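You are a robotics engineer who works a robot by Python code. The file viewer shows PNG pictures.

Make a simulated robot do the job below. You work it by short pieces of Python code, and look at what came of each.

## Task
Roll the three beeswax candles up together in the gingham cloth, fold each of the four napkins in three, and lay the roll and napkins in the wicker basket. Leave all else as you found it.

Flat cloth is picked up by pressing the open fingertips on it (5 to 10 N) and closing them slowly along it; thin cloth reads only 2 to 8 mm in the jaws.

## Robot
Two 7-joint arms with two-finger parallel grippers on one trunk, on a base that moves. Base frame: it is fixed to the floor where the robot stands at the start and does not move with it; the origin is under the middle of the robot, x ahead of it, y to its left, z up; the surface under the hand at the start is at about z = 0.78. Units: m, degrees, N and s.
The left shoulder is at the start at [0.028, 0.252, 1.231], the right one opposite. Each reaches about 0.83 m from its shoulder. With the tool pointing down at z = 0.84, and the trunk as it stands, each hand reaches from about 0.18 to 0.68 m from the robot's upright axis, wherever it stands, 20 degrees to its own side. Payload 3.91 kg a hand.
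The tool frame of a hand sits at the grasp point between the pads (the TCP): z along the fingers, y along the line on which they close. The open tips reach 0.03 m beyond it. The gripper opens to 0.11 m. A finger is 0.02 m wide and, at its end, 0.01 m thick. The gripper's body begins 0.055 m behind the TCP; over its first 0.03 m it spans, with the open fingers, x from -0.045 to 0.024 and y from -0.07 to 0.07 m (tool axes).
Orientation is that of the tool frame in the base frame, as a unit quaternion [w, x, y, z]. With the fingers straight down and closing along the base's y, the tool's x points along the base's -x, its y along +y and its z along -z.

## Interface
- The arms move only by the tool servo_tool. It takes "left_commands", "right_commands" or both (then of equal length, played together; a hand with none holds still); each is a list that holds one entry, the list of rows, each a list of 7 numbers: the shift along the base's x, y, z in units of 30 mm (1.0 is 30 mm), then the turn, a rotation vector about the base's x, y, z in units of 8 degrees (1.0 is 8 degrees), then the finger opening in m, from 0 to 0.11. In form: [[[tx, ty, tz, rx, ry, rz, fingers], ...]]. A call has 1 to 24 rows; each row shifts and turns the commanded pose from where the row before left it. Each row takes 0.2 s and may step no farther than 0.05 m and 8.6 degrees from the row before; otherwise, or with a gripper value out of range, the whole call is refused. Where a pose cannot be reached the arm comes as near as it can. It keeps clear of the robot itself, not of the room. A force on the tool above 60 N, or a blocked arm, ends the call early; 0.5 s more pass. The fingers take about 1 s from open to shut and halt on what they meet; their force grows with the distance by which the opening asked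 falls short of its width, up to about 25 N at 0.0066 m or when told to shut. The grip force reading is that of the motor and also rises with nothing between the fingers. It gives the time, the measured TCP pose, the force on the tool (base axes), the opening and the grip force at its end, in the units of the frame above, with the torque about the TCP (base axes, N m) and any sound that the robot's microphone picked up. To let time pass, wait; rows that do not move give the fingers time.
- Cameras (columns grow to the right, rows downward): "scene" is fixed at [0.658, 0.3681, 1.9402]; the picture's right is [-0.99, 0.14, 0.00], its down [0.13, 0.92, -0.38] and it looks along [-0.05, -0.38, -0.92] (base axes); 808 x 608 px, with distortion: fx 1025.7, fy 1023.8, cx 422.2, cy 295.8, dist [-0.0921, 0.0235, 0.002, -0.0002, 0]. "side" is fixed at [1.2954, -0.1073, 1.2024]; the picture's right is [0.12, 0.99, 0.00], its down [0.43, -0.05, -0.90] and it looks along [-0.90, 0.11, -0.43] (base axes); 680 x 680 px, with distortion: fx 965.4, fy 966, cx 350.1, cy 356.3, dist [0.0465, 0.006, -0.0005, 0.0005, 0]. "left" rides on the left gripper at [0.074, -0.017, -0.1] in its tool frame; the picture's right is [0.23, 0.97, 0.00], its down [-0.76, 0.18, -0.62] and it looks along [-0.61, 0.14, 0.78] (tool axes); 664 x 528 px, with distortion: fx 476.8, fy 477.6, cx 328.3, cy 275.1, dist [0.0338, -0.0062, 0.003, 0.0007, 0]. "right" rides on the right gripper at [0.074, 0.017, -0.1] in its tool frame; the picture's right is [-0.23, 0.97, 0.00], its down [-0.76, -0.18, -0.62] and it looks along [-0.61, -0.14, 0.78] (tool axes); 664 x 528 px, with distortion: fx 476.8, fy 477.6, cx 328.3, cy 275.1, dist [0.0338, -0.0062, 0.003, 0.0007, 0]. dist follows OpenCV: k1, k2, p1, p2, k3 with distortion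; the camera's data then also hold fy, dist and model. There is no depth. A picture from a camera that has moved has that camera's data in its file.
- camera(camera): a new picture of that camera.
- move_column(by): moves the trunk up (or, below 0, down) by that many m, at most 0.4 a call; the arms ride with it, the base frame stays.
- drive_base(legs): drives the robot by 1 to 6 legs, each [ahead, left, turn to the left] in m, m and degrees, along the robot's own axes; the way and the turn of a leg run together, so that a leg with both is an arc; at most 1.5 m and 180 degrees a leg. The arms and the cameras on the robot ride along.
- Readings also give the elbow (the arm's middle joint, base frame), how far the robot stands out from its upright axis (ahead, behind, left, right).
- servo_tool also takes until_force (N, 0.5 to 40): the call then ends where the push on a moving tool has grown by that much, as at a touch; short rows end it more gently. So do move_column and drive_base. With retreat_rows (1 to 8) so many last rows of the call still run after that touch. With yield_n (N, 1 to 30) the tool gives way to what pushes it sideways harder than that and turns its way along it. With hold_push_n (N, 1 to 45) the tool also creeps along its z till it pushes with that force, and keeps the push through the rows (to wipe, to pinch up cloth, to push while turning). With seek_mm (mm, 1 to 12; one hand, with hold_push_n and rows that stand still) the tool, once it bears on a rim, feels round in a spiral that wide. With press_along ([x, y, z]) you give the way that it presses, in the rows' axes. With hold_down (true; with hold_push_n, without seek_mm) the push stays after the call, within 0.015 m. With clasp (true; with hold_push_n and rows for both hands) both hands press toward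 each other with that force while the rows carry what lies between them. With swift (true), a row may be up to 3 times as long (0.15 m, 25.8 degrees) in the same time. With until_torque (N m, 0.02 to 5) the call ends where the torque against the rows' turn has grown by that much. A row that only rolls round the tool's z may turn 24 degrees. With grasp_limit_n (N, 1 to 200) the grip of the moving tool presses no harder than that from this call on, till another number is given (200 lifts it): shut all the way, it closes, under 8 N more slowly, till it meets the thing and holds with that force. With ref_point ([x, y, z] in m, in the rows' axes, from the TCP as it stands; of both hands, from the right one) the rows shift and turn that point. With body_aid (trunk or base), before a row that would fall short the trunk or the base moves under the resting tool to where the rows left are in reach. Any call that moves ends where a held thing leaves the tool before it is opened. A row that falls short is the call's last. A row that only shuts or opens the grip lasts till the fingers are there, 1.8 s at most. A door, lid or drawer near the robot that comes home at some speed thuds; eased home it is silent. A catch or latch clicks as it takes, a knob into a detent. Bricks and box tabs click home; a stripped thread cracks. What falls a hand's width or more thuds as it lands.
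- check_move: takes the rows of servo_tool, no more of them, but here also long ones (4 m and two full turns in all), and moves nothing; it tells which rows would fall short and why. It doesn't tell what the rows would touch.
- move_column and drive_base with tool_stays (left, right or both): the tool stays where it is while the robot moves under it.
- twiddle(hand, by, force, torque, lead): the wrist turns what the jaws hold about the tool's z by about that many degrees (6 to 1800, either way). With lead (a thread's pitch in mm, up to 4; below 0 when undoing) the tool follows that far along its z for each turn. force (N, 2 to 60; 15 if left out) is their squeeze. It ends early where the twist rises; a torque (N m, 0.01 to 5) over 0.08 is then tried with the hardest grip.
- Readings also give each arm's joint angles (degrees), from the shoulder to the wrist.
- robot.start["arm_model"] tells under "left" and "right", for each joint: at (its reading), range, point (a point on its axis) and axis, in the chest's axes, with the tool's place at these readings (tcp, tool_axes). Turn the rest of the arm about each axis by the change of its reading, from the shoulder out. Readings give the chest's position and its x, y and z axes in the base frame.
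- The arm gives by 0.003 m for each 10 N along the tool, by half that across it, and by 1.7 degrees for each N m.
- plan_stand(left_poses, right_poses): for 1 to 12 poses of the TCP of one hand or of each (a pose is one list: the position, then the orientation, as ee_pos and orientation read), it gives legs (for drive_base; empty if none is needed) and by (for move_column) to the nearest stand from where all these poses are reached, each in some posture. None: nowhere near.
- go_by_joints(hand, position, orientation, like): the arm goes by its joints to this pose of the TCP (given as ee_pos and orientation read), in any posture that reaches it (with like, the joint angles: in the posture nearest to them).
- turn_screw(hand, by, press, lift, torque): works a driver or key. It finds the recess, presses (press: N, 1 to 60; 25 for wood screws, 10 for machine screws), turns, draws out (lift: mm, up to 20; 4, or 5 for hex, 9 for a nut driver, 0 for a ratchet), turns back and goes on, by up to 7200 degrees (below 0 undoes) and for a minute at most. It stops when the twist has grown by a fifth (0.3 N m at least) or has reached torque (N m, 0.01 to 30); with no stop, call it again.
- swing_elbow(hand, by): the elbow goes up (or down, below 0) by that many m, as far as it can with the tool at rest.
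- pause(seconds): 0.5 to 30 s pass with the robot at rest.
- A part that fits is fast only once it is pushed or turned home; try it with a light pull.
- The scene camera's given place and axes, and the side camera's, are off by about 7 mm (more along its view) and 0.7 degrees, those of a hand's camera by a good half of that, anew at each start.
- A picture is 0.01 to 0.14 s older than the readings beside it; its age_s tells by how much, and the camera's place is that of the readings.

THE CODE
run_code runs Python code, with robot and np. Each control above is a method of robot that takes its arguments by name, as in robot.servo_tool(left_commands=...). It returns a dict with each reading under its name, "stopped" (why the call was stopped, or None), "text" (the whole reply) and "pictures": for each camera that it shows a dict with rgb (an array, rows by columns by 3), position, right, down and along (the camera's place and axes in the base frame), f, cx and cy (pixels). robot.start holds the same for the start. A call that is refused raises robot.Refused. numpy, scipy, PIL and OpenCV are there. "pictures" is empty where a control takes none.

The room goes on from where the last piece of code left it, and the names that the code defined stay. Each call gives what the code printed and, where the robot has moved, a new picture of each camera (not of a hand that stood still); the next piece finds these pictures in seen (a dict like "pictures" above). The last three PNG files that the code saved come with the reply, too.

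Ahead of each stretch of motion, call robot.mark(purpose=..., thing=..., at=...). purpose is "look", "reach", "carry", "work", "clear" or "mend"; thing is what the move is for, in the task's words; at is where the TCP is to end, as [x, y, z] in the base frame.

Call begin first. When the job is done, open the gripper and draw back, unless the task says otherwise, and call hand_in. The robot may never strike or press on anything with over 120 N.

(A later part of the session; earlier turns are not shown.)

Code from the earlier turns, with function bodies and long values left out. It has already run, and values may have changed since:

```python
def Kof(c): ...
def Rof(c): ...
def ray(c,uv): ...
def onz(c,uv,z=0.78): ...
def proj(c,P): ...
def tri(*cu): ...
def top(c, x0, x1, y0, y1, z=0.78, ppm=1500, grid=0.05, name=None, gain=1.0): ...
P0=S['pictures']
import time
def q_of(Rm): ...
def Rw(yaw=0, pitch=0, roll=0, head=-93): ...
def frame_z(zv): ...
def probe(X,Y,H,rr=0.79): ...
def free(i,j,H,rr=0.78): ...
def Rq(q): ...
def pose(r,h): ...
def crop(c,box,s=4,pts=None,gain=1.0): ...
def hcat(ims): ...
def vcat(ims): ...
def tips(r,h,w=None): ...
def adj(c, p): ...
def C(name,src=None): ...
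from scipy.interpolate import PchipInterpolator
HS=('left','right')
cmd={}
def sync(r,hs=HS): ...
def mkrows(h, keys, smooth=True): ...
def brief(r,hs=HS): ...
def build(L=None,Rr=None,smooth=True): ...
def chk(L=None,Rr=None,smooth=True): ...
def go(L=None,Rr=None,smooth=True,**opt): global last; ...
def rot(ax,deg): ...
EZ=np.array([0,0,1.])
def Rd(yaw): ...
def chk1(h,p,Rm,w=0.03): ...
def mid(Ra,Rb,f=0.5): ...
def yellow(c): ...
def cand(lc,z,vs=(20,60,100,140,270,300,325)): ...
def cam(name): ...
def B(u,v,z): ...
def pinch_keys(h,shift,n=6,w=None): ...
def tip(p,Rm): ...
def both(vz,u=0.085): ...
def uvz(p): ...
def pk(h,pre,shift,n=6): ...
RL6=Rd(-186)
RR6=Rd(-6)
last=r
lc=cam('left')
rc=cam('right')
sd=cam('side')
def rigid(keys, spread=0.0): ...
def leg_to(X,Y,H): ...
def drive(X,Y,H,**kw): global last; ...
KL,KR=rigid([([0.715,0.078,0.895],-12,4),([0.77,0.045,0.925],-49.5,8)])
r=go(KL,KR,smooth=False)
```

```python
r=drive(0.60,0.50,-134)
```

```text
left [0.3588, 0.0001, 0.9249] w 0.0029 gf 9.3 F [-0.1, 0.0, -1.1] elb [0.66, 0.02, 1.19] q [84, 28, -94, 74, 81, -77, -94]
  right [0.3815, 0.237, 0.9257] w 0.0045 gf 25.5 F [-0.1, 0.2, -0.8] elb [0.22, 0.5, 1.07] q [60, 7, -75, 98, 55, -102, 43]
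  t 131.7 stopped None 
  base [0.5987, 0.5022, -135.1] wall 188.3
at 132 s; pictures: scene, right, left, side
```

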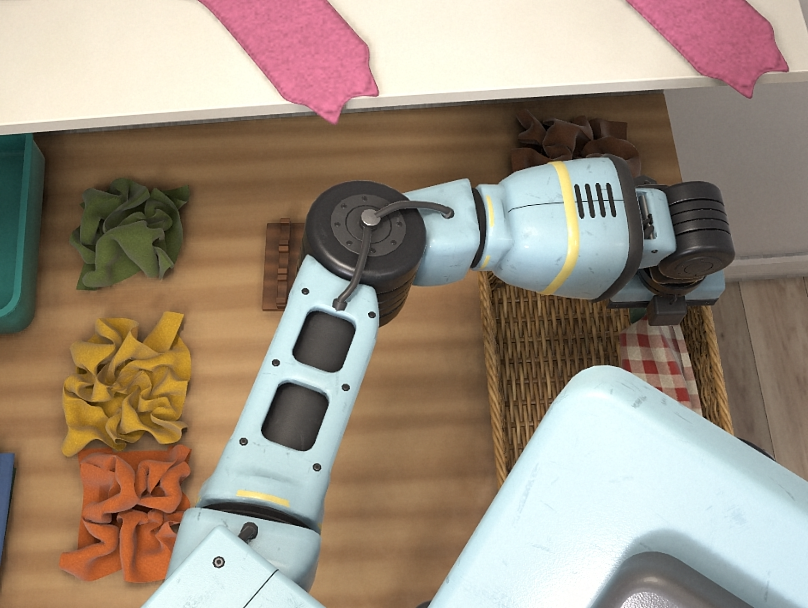

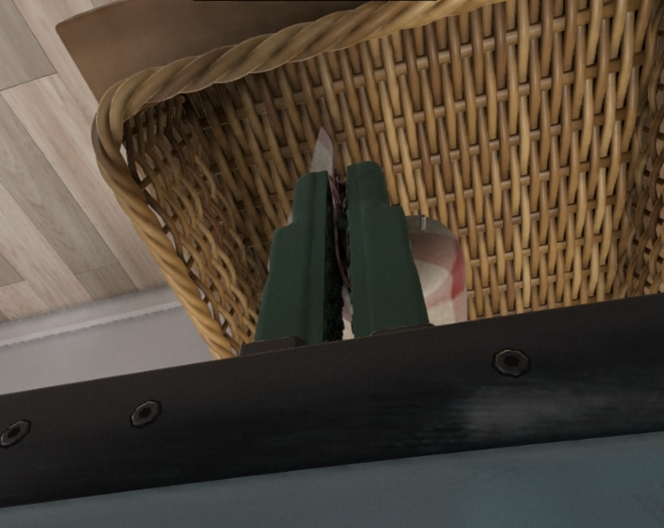

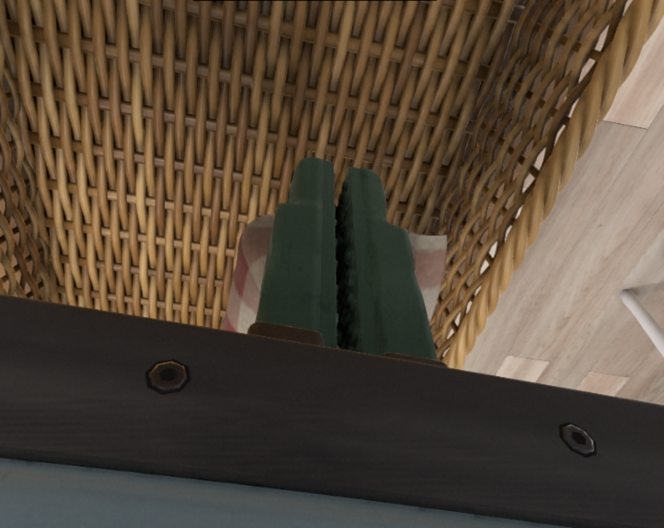

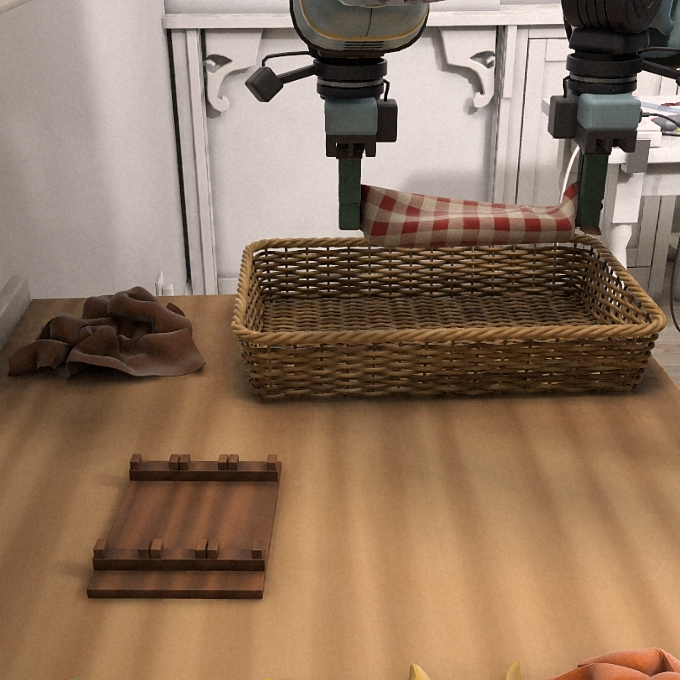

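```python
lc=C('left'); rc=C('right')
hcat([top(lc,0.26,0.56,-0.14,0.10,z=0.79,ppm=2500,grid=0.02,gain=1.4),top(rc,0.26,0.56,0.08,0.32,z=0.79,ppm=2500,grid=0.02,gain=1.4)][::-1]).save('a.png')
top(P0['scene'],0.24,0.58,-0.16,0.32,z=0.79,ppm=2500,grid=0.02,name='b.png')
```

```text
at 132 s; pictures: a.png, b.png
```

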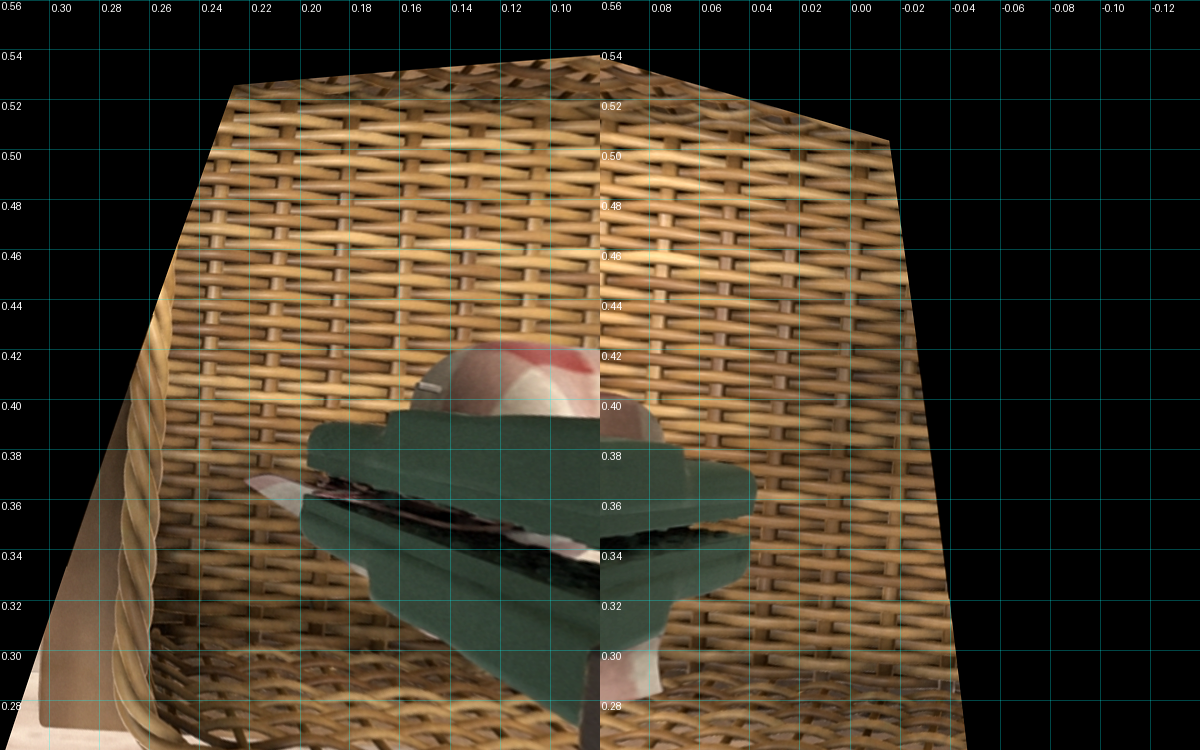

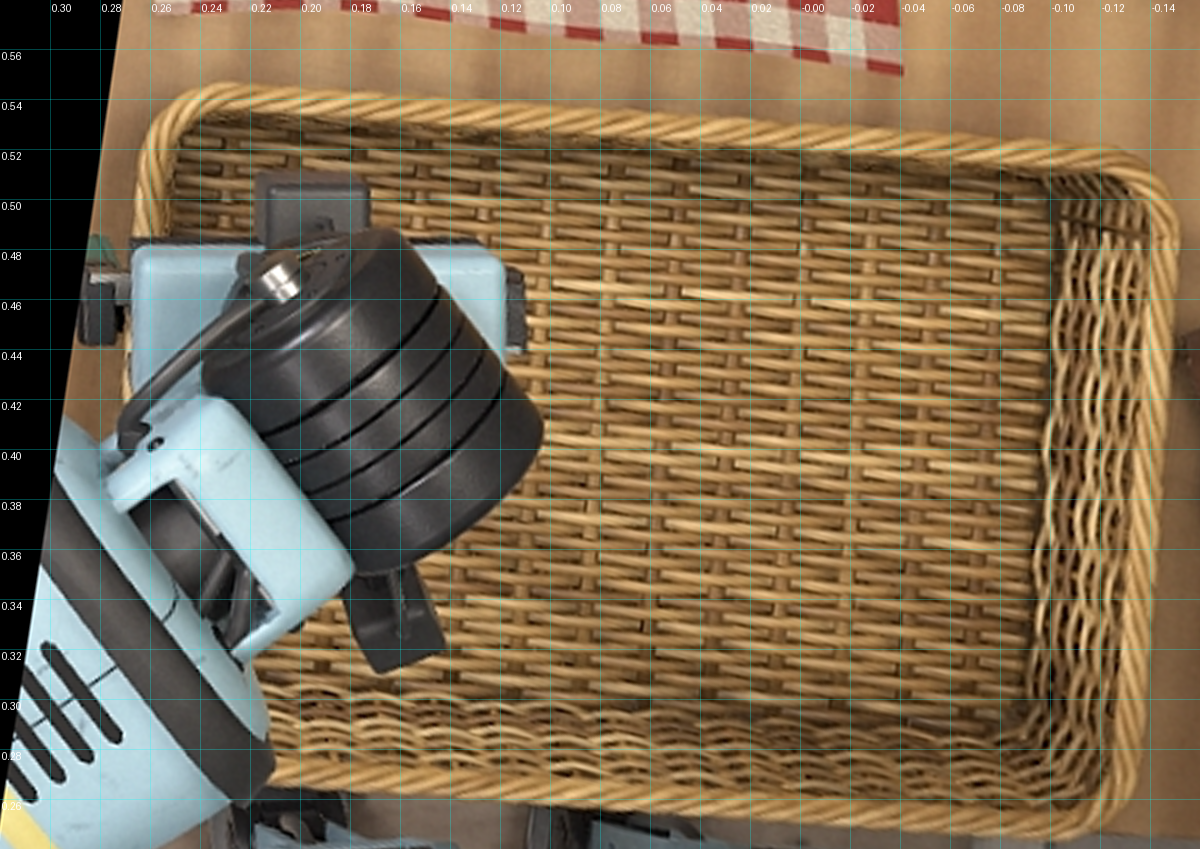

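```python
robot.mark(purpose="carry",thing="roll",at=[0.367,0.203,0.825])
KL,KR=rigid([([0.378,0.088,0.875],1.2,4),([0.376,0.084,0.838],1.4,3),([0.358,0.085,0.8255],1.4,4)])
chk(KL,KR,False); r=go(KL,KR,smooth=False)
```

```text
check: every row is in reach
  left [0.349, -0.0337, 0.8256] w 0.0027 gf 8.6 F [0.1, -0.3, -0.1] elb [0.62, 0.06, 1.13] q [74, 18, -93, 49, 80, -69, -107]
  right [0.3662, 0.2039, 0.8265] w 0.0044 gf 25.1 F [0.3, 0.3, -0.1] elb [0.25, 0.49, 1.05] q [56, 3, -79, 78, 49, -88, 32]
  t 134.3 stopped None ["left joints allow a turn about the tool's z of: [60.0, -280.0]", "right joints allow a turn about the tool's z of: [160.0, -210.0]"]
  wall 36.5
at 134 s; pictures: scene, right, left, side
```

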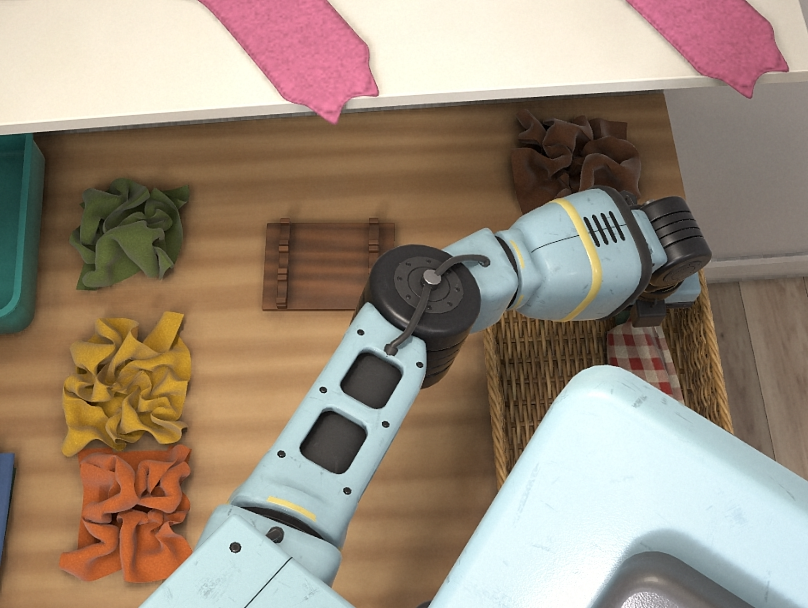

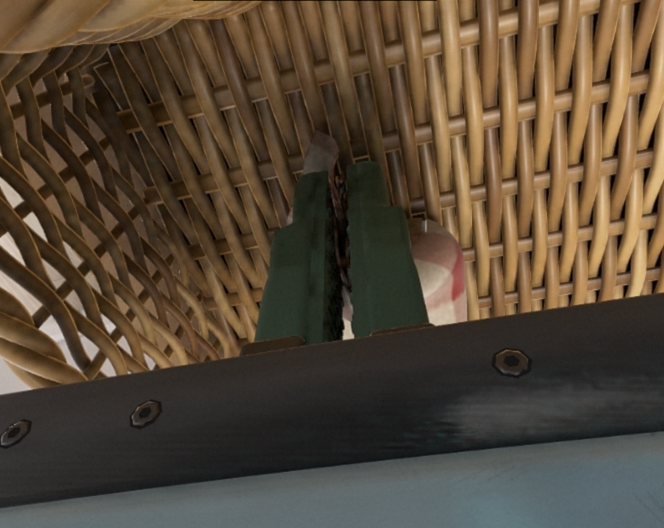

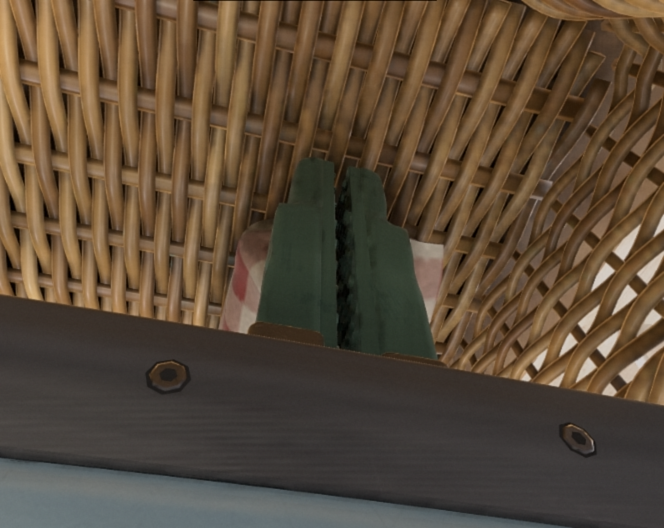

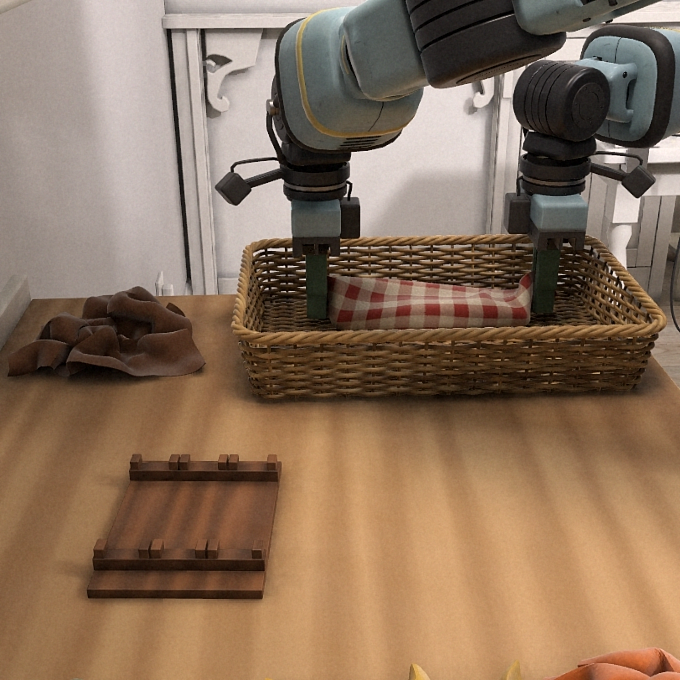

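```python
robot.mark(purpose="clear",thing="roll",at=[0.39,0.21,0.925])
pl,pr=cmd['left'][0].copy(),cmd['right'][0].copy()
KL=[(pl+[0,-0.006,0.001],None,0.066,4),(pl+[0.002,-0.010,0.05],None,0.066,3),(pl+[0.03,0.005,0.10],None,0.06,3)]
KR=[(pr+[0,0.006,0.001],None,0.066,4),(pr+[0.002,0.008,0.05],None,0.066,3),(pr+[0.03,0.005,0.10],None,0.06,3)]
r=go(KL,KR)
```

```text
left [0.3795, -0.0287, 0.9249] w 0.0617 gf 0.0 F [-0.4, 0.0, -0.3] elb [0.68, 0.01, 1.19] q [83, 32, -93, 73, 81, -78, -96]
  right [0.396, 0.2091, 0.9257] w 0.0602 gf 0.1 F [-0.1, 0.1, 0.0] elb [0.24, 0.47, 1.07] q [62, 2, -76, 91, 54, -101, 40]
  t 136.8 stopped None ["left joints allow a turn about the tool's z of: [70.0, -270.0]", "right joints allow a turn about the tool's z of: [140.0, -220.0]"]
  wall 17.2
at 137 s; pictures: scene, right, left, side
```

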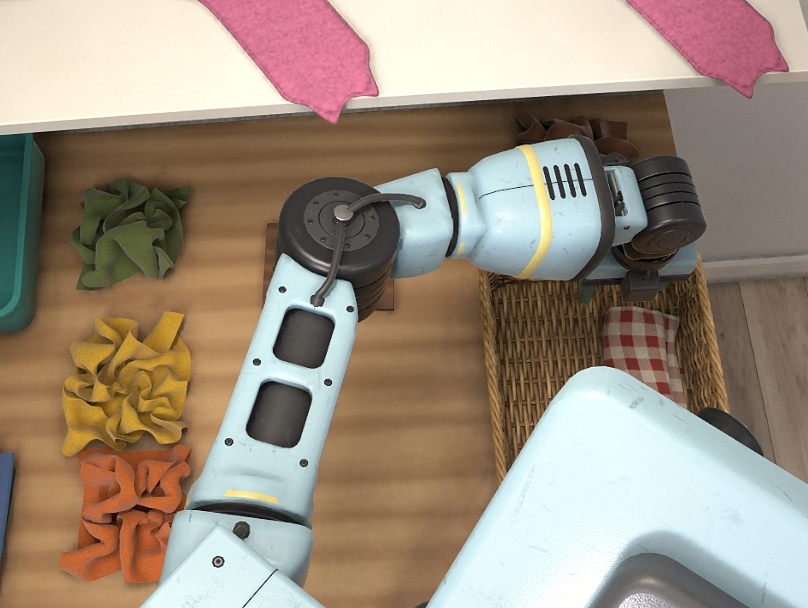

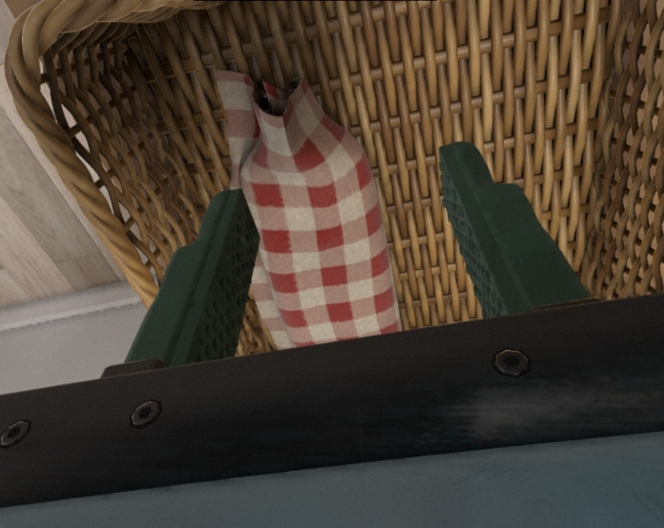

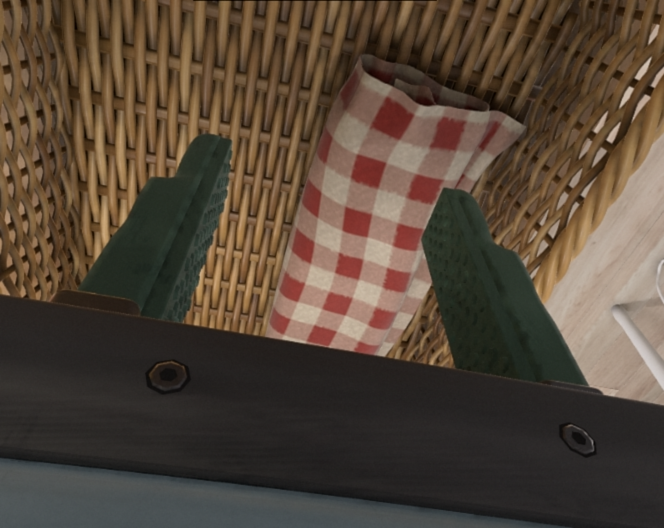

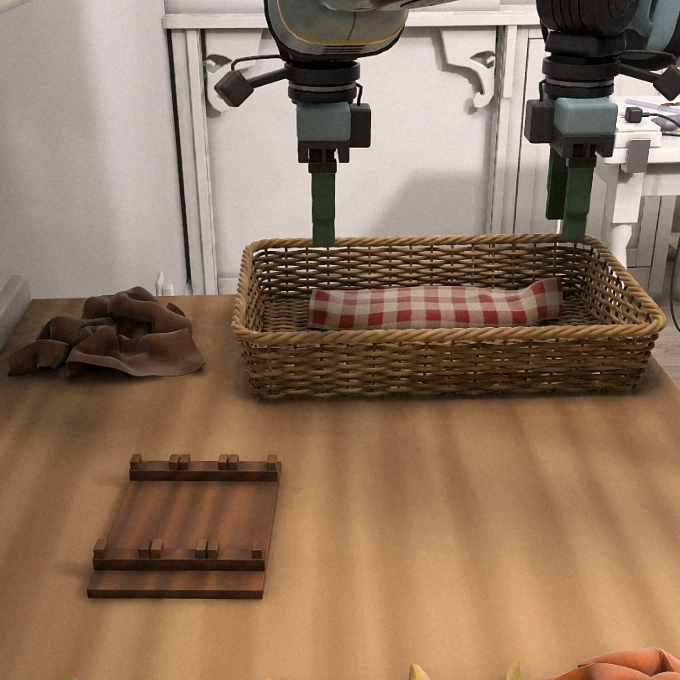

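```python
sc=C('scene')
def avg(name,n=6):
    cs=[cam(name) for _ in range(n)]; c=dict(cs[0]); c['rgb']=np.mean([k['rgb'] for k in cs],0).astype(np.uint8); return c
sc=avg('scene',4)
top(sc,0.85,1.07,-0.15,0.22,z=0.79,ppm=4000,grid=0.02,name='a.png',gain=1.15)
hcat([top(P0['scene'],0.85,1.05,-0.34,-0.14,z=0.79,ppm=4000,grid=0.02,gain=1.7),top(P0['scene'],0.26,0.47,-0.36,-0.14,z=0.79,ppm=3800,grid=0.02,gain=1.9)]).save('b.png')
```

```text
at 137 s; pictures: a.png, b.png
```

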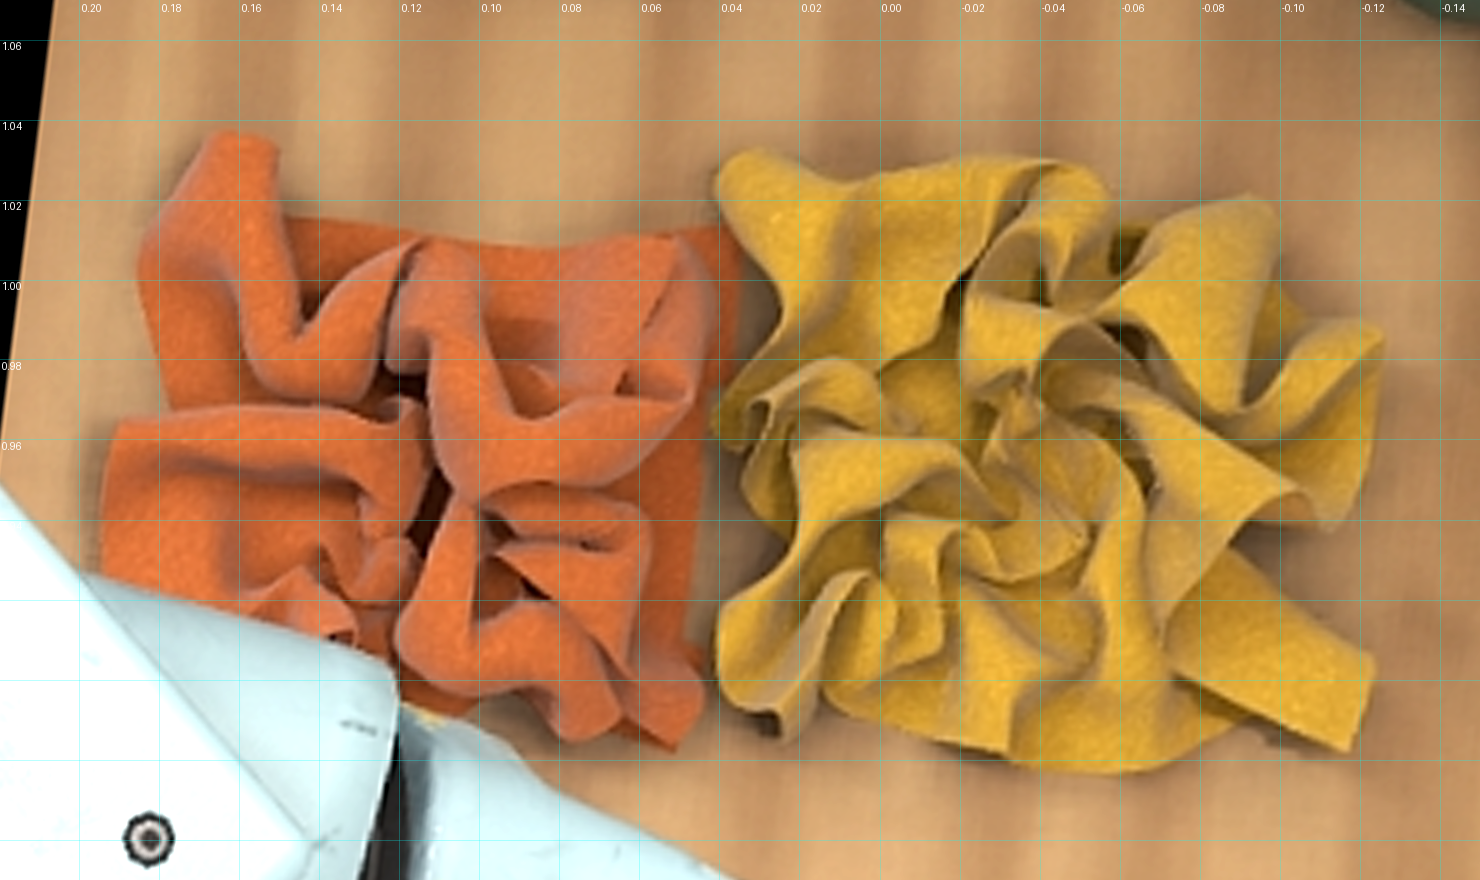

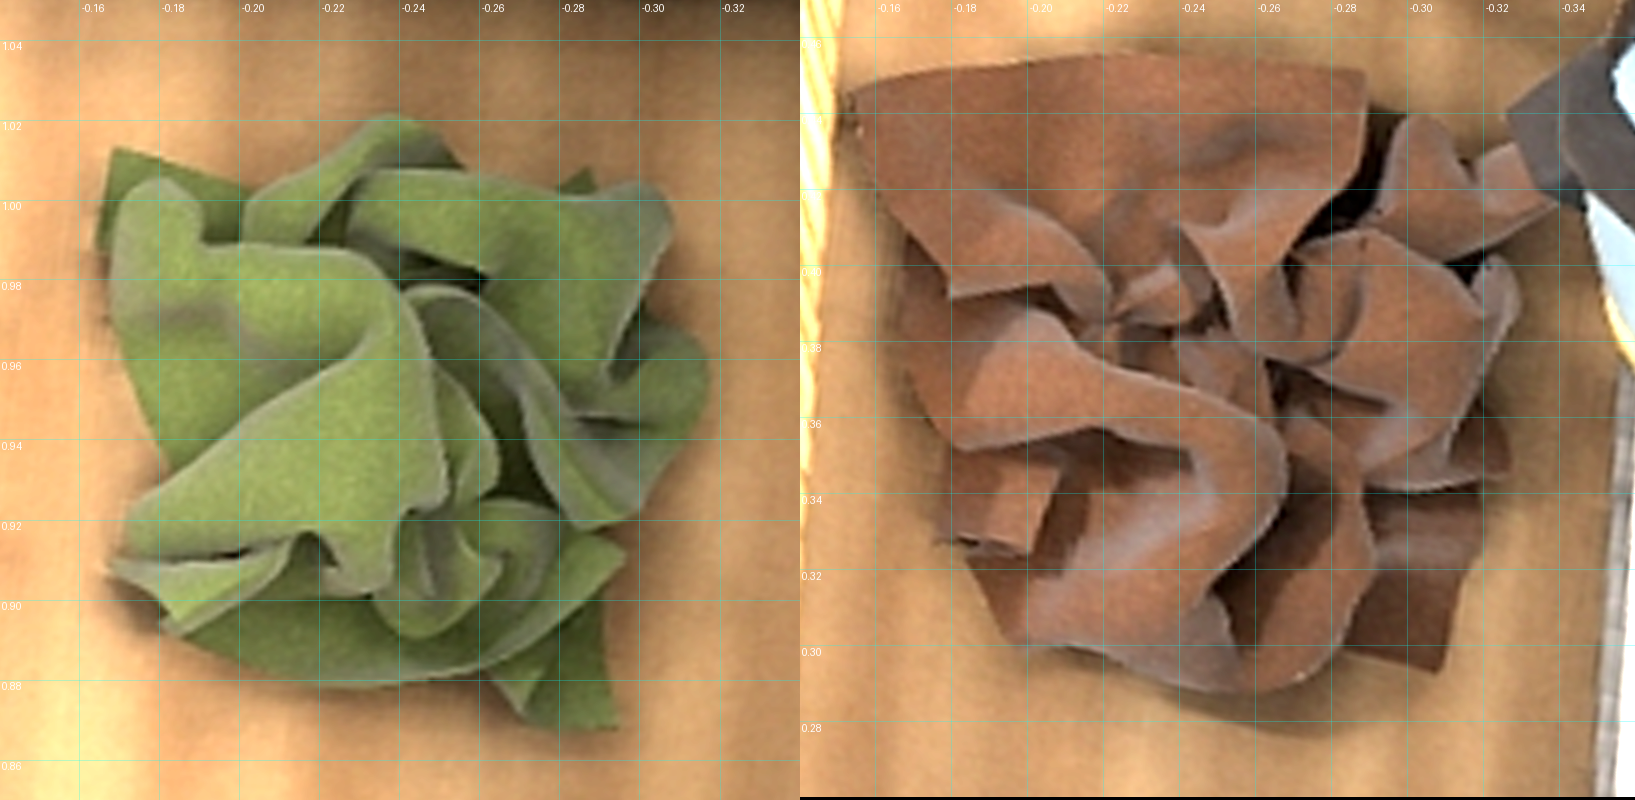

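```python
def rel(p,Rm,to):
    # the pose now that becomes (p,Rm) once the base has ridden to `to`
    x,y,h=last['robot x, y, heading']; Q=rot(EZ,h-to[2])
    return np.array([x,y,0])+Q@(np.array(p)-[to[0],to[1],0]),Q@Rm
WS=(0.73,0.54,-90)
robot.mark(purpose="reach",thing="orange napkin",at=[0.90,0.17,0.813])
pl,Rl=rel([1.08,0.19,0.925],Rd(-180),WS); pr,Rr_=rel([0.90,0.17,0.925],Rd(12),WS)
KL=[(pl,Rl,0.028,8)]; KR=[(pr,Rr_,0.028,8)]
chk(KL,KR); r=go(KL,KR)
r=drive(*WS)
```

```text
check: every row is in reach
  left [0.5974, 0.0073, 0.9254] w 0.0277 gf 0.1 F [-0.2, 0.1, -0.1] elb [0.89, 0.01, 1.21] q [76, 69, -93, 116, 74, -74, -41]
  right [0.4557, 0.1216, 0.9249] w 0.0282 gf 0.0 F [-0.4, 0.1, 0.3] elb [0.31, 0.39, 1.13] q [71, -17, -83, 63, 61, -91, -24]
  t 138.9 stopped None ["left joints allow a turn about the tool's z of: [130.0, -210.0]", "right joints allow a turn about the tool's z of: [20.0, -150.0]"]
  wall 1.6
  left [1.0756, 0.1794, 0.9253] w 0.0277 gf 0.0 F [-0.2, -0.2, -0.1] elb [1.28, 0.39, 1.21] q [76, 69, -93, 116, 74, -74, -41]
  right [0.8943, 0.1628, 0.925] w 0.0282 gf 0.1 F [0.0, 0.3, 0.1] elb [0.6, 0.26, 1.13] q [71, -17, -83, 63, 61, -91, -24]
  t 141.4 stopped None 
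  base [0.7326, 0.5378, -91.1] wall 1.6
at 141 s; pictures: scene, right, left, side
```

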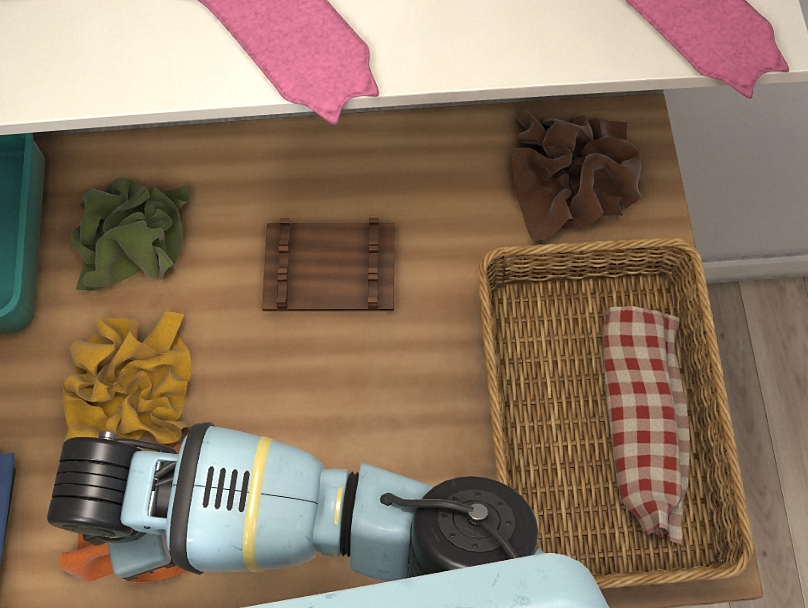

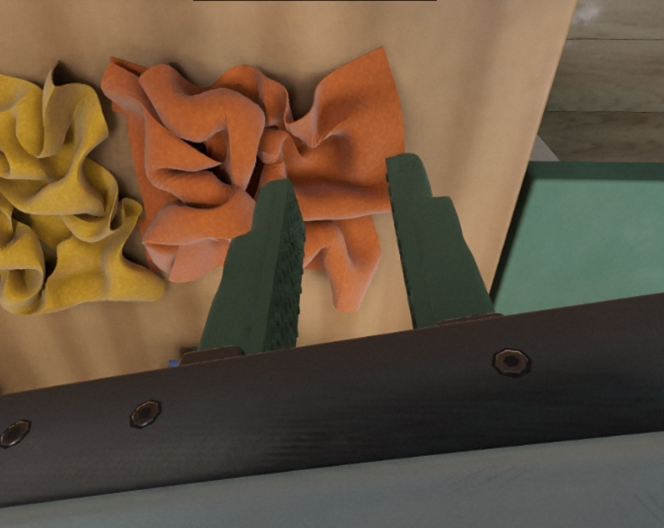

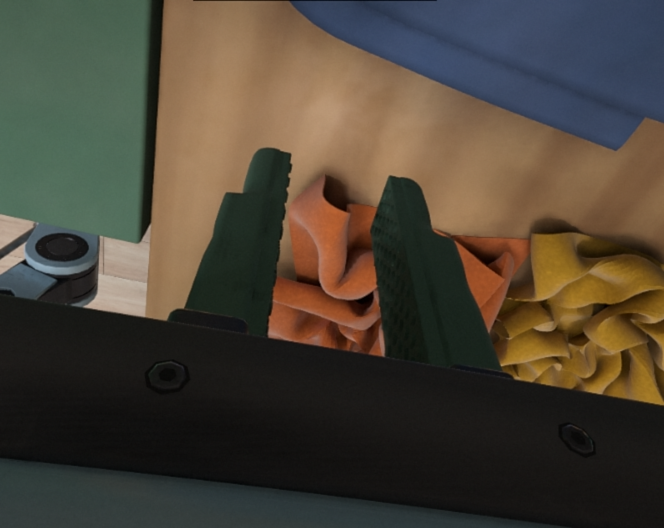

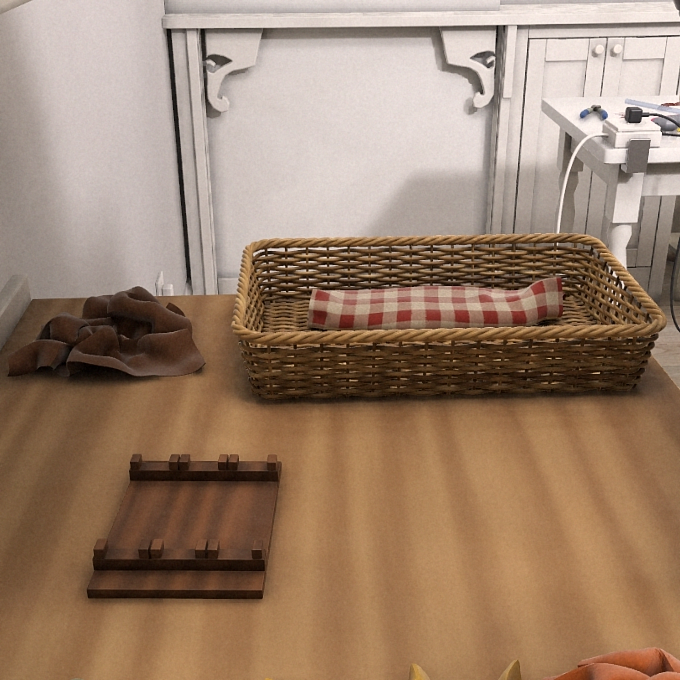

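```python
rc=C('right'); lc=C('left')
print(onz(rc,[(383,46),(403,130),(325,78),(110,56)],0.783).round(4))
print(tri((rc,(383,46)),(P0['scene'],(198.5,566))))
print(tri((lc,(326,176)),(P0['scene'],(60,562))),tri((lc,(528,238)),(P0['scene'],(78,450))))
hcat([crop(rc,(240,20,440,330),3.5,None,1.3),crop(lc,(260,140,420,330),5,None,1.3)]).save('a.png')
```

```text
[[0.8781 0.1843 0.783 ]
 [0.9194 0.1964 0.783 ]
 [0.8915 0.1563 0.783 ]
 [0.8782 0.0539 0.783 ]]
(array([0.88102611, 0.18413633, 0.7808328 ]), [0.0024, 0.0024])
(array([1.03241444, 0.16840291, 0.80072159]), [0.0053, 0.0053]) (array([1.01179043, 0.03967197, 0.78461202]), [0.006, 0.006])
at 141 s; pictures: a.png
```

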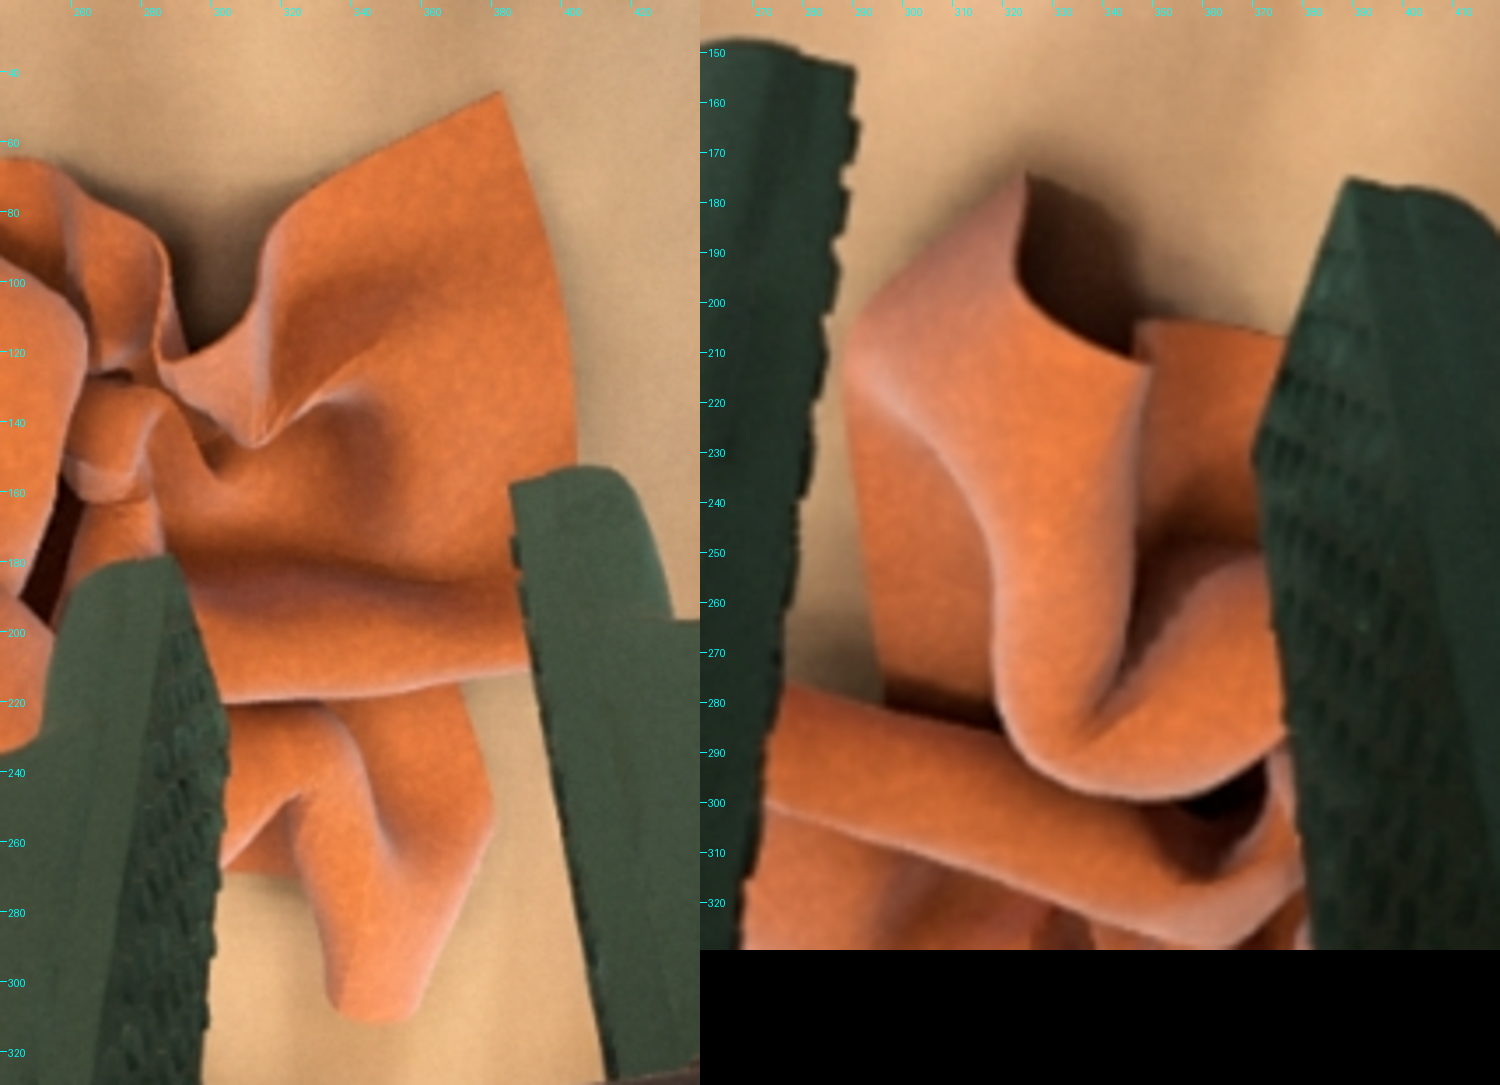

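```python
for a,b in [((323,196),(357,310)),((349,212),(335,307)),((288,207),(381,255)),((319,280),(346,243)),((335,299),(328,221))]:
    print(tri((lc,a),(rc,b)))
for z in (0.783,0.79,0.80,0.81): print(z,onz(lc,[(325,174),(323,196),(349,212),(347,204),(288,207)],z)[:,:2].round(3).tolist())
```

```text
(array([1.02535316, 0.17234162, 0.80712149]), [0.0012, 0.0012])
(array([1.02026968, 0.15806713, 0.80940578]), [0.0006, 0.0006])
(array([1.00071364, 0.18844259, 0.78316462]), [0.001, 0.001])
(array([0.97237622, 0.16487358, 0.80944579]), [0.0, 0.0])
(array([0.9588035 , 0.15387234, 0.80801323]), [0.0015, 0.0015])
0.783 [[1.025, 0.173], [1.012, 0.171], [1.005, 0.154], [1.01, 0.157], [1.001, 0.189]]
0.79 [[1.029, 0.173], [1.016, 0.172], [1.009, 0.155], [1.014, 0.158], [1.005, 0.19]]
0.8 [[1.034, 0.174], [1.021, 0.173], [1.015, 0.157], [1.019, 0.159], [1.011, 0.19]]
0.81 [[1.039, 0.175], [1.027, 0.174], [1.021, 0.159], [1.025, 0.161], [1.017, 0.19]]
at 141 s; pictures: none, as the robot has not moved
```

```python
EX=np.array([1.,0,0]);EY=np.array([0,1.,0])
def H(hand,yaw=0,pitch=0,lean=0):
    # closing along y turned by yaw; pitch>0: tips point away from the robot (-y); lean>0: wrist outward
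    s=1 if hand=='left' else -1
    return rot(EZ,yaw)@rot(EX,-pitch)@rot(EY,s*lean)@Rd(-180 if hand=='left' else 0)
def TK(hand,p,w,n,yaw=0,pitch=0,lean=0):
    Rm=H(hand,yaw,pitch,lean); return (tip(p,Rm),Rm,w,n)
robot.mark(purpose="reach",thing="orange napkin",at=[0.90,0.174,0.813])
KL=[TK('left',[1.03,0.168,0.84],0.04,4,3,0,12),TK('left',[1.017,0.166,0.795],0.04,3,3,0,15)]
KR=[TK('right',[0.899,0.172,0.82],0.025,4,15),TK('right',[0.8997,0.1736,0.786],0.025,3,15)]
chk(KL,KR); r=go(KL,KR)
lc=cam('left'); rc=cam('right')
hcat([crop(lc,(180,20,480,300),2.3,None,1.4),crop(rc,(200,20,500,300),2.3,None,1.4)]).save('a.png')
```

```text
check: right hand would fall short: row 2, 3, 4, 5, 6, 7 (row 2: the arm would meet the robot's body; short by 0.02 m and 1.0 degrees; the last pose is in reach with the trunk moved by -0.05 m; with body_aid the robot looks for a place from which the rows are in reach)
  off left [27.7  6.6 73.9] 9.4
  off right [-2.9 -7.2 87.1] 3.1
  left [1.0525, 0.173, 0.8979] w 0.0335 gf 0.0 F [-0.2, -0.4, 0.1] elb [1.28, 0.38, 1.19] q [73, 66, -92, 112, 75, -67, -40]
  right [0.8968, 0.1664, 0.9031] w 0.0282 gf 0.0 F [-0.3, 0.1, 0.2] elb [0.6, 0.26, 1.13] q [72, -17, -90, 61, 65, -85, -24]
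  t 142.5 stopped None ["right hand out of reach, approached as far as the arm can: row 2 (row 2: the arm would meet the robot's body; short by 0.02 m and 1.0 degrees)", "left joints allow a turn about the tool's z of: [130.0, -210.0]", "right joints allow a turn about the tool's z of: [0.0, -150.0]"]
  wall 1.0
at 143 s; pictures: scene, right, left, side, a.png
```

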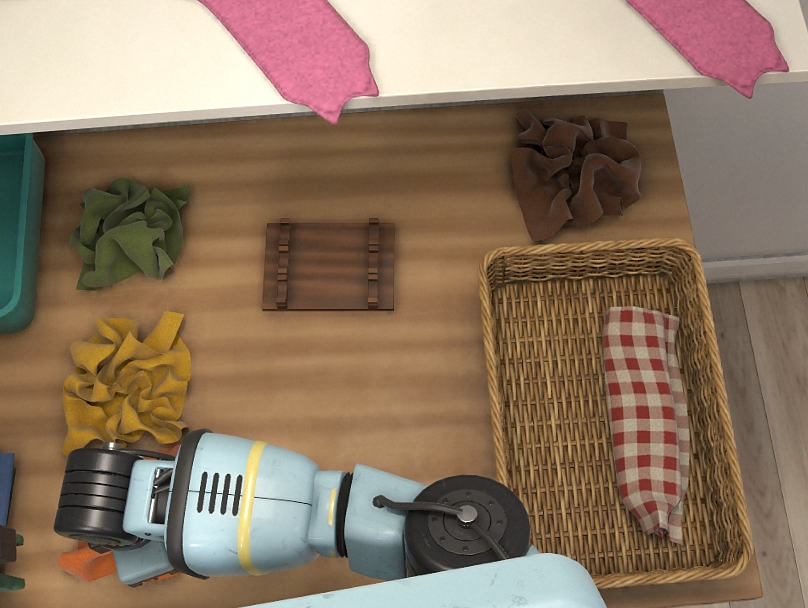

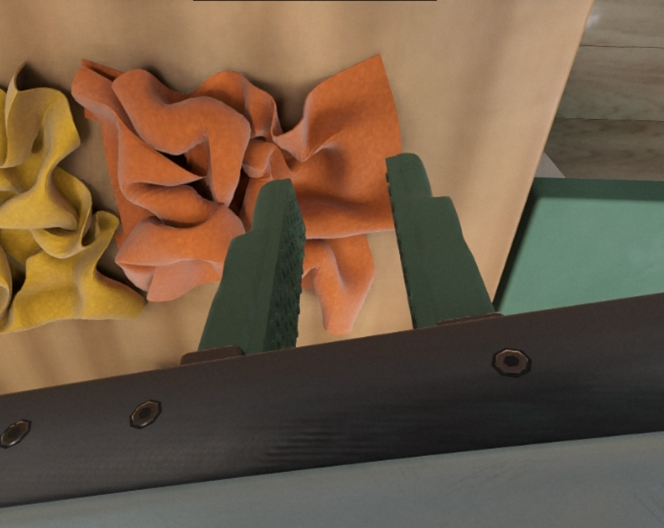

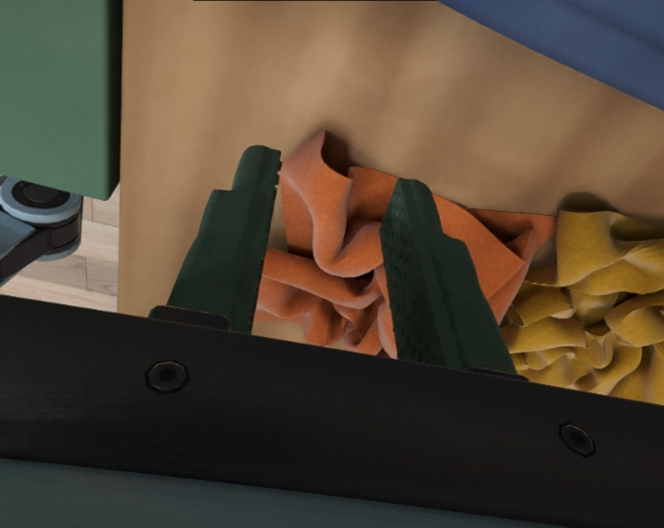

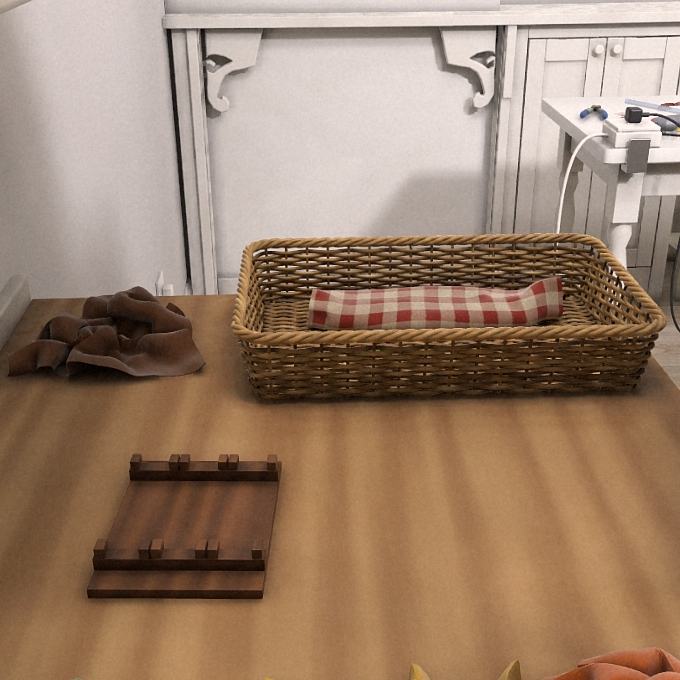

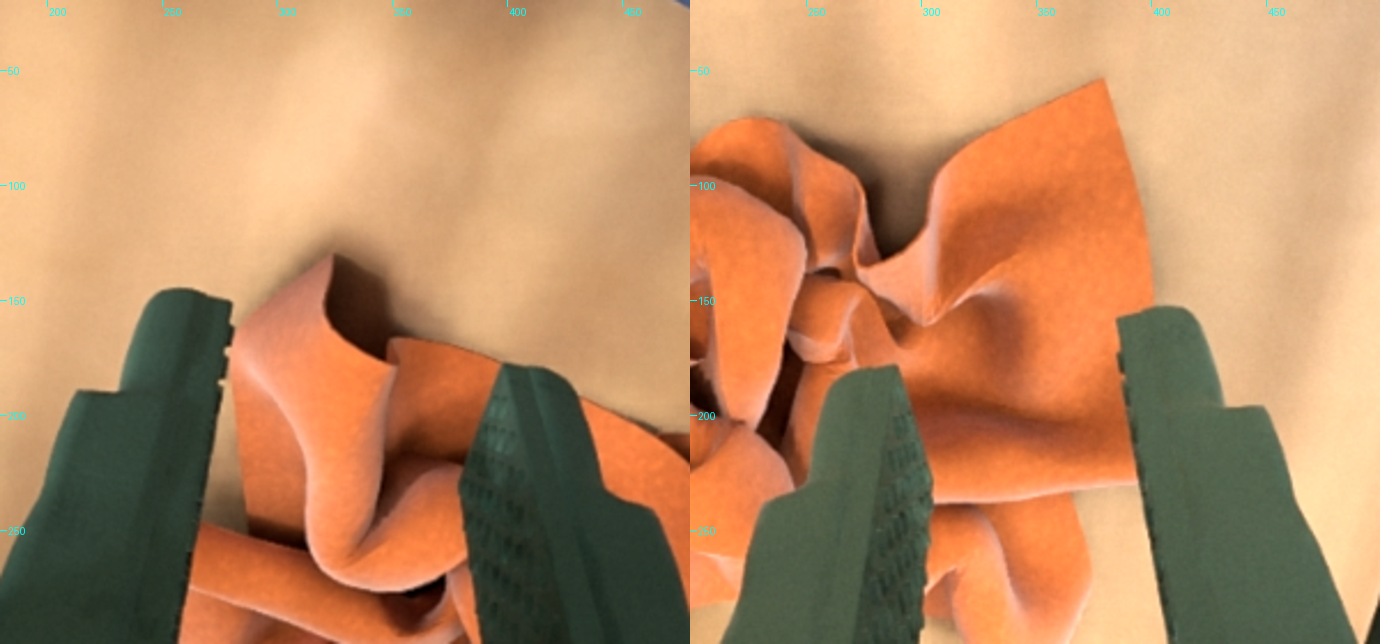

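```python
sync(last)
_go=go
def go(L=None,Rr=None,smooth=True,force=False,**opt):
    kw,_=build(L,Rr,smooth); t=robot.check_move(**kw)['text']
    if 'fall short' in t and not force: raise RuntimeError(t)
    r=_go(L,Rr,smooth,**opt)
    if 'out of reach' in r['text']: sync(r)
    return r
def brief(r,hs=HS):
    for h in hs:
        print(' ',h,np.round(r[h+'_ee_pos'],4).tolist(),'w',r[h+'_gripper_width'],'gf',r[h+'_finger_force'],'F',r[h+'_contact_force'],'elb',np.round(r[h+'_elbow'],2).tolist(),'q',np.round(r[h+'_joint angles']).astype(int).tolist())
    extra=[l for l in r['text'].split('\n') if not l.startswith(('left_','right_','time_s','trunk','robot x','stands','chest','stops so','left joints allow','right joints allow'))]
    print('  t',r['time_s'],extra if extra else '')
for lean in (8,12,16,20):
    KR=[TK('right',[0.899,0.172,0.82],0.025,3,15,0,lean),TK('right',[0.8997,0.1736,0.783],0.025,3,15,0,lean)]
    chk(None,KR)
```

```text
check: every row is in reach
check: every row is in reach
check: every row is in reach
check: every row is in reach
at 143 s; pictures: scene, side
```

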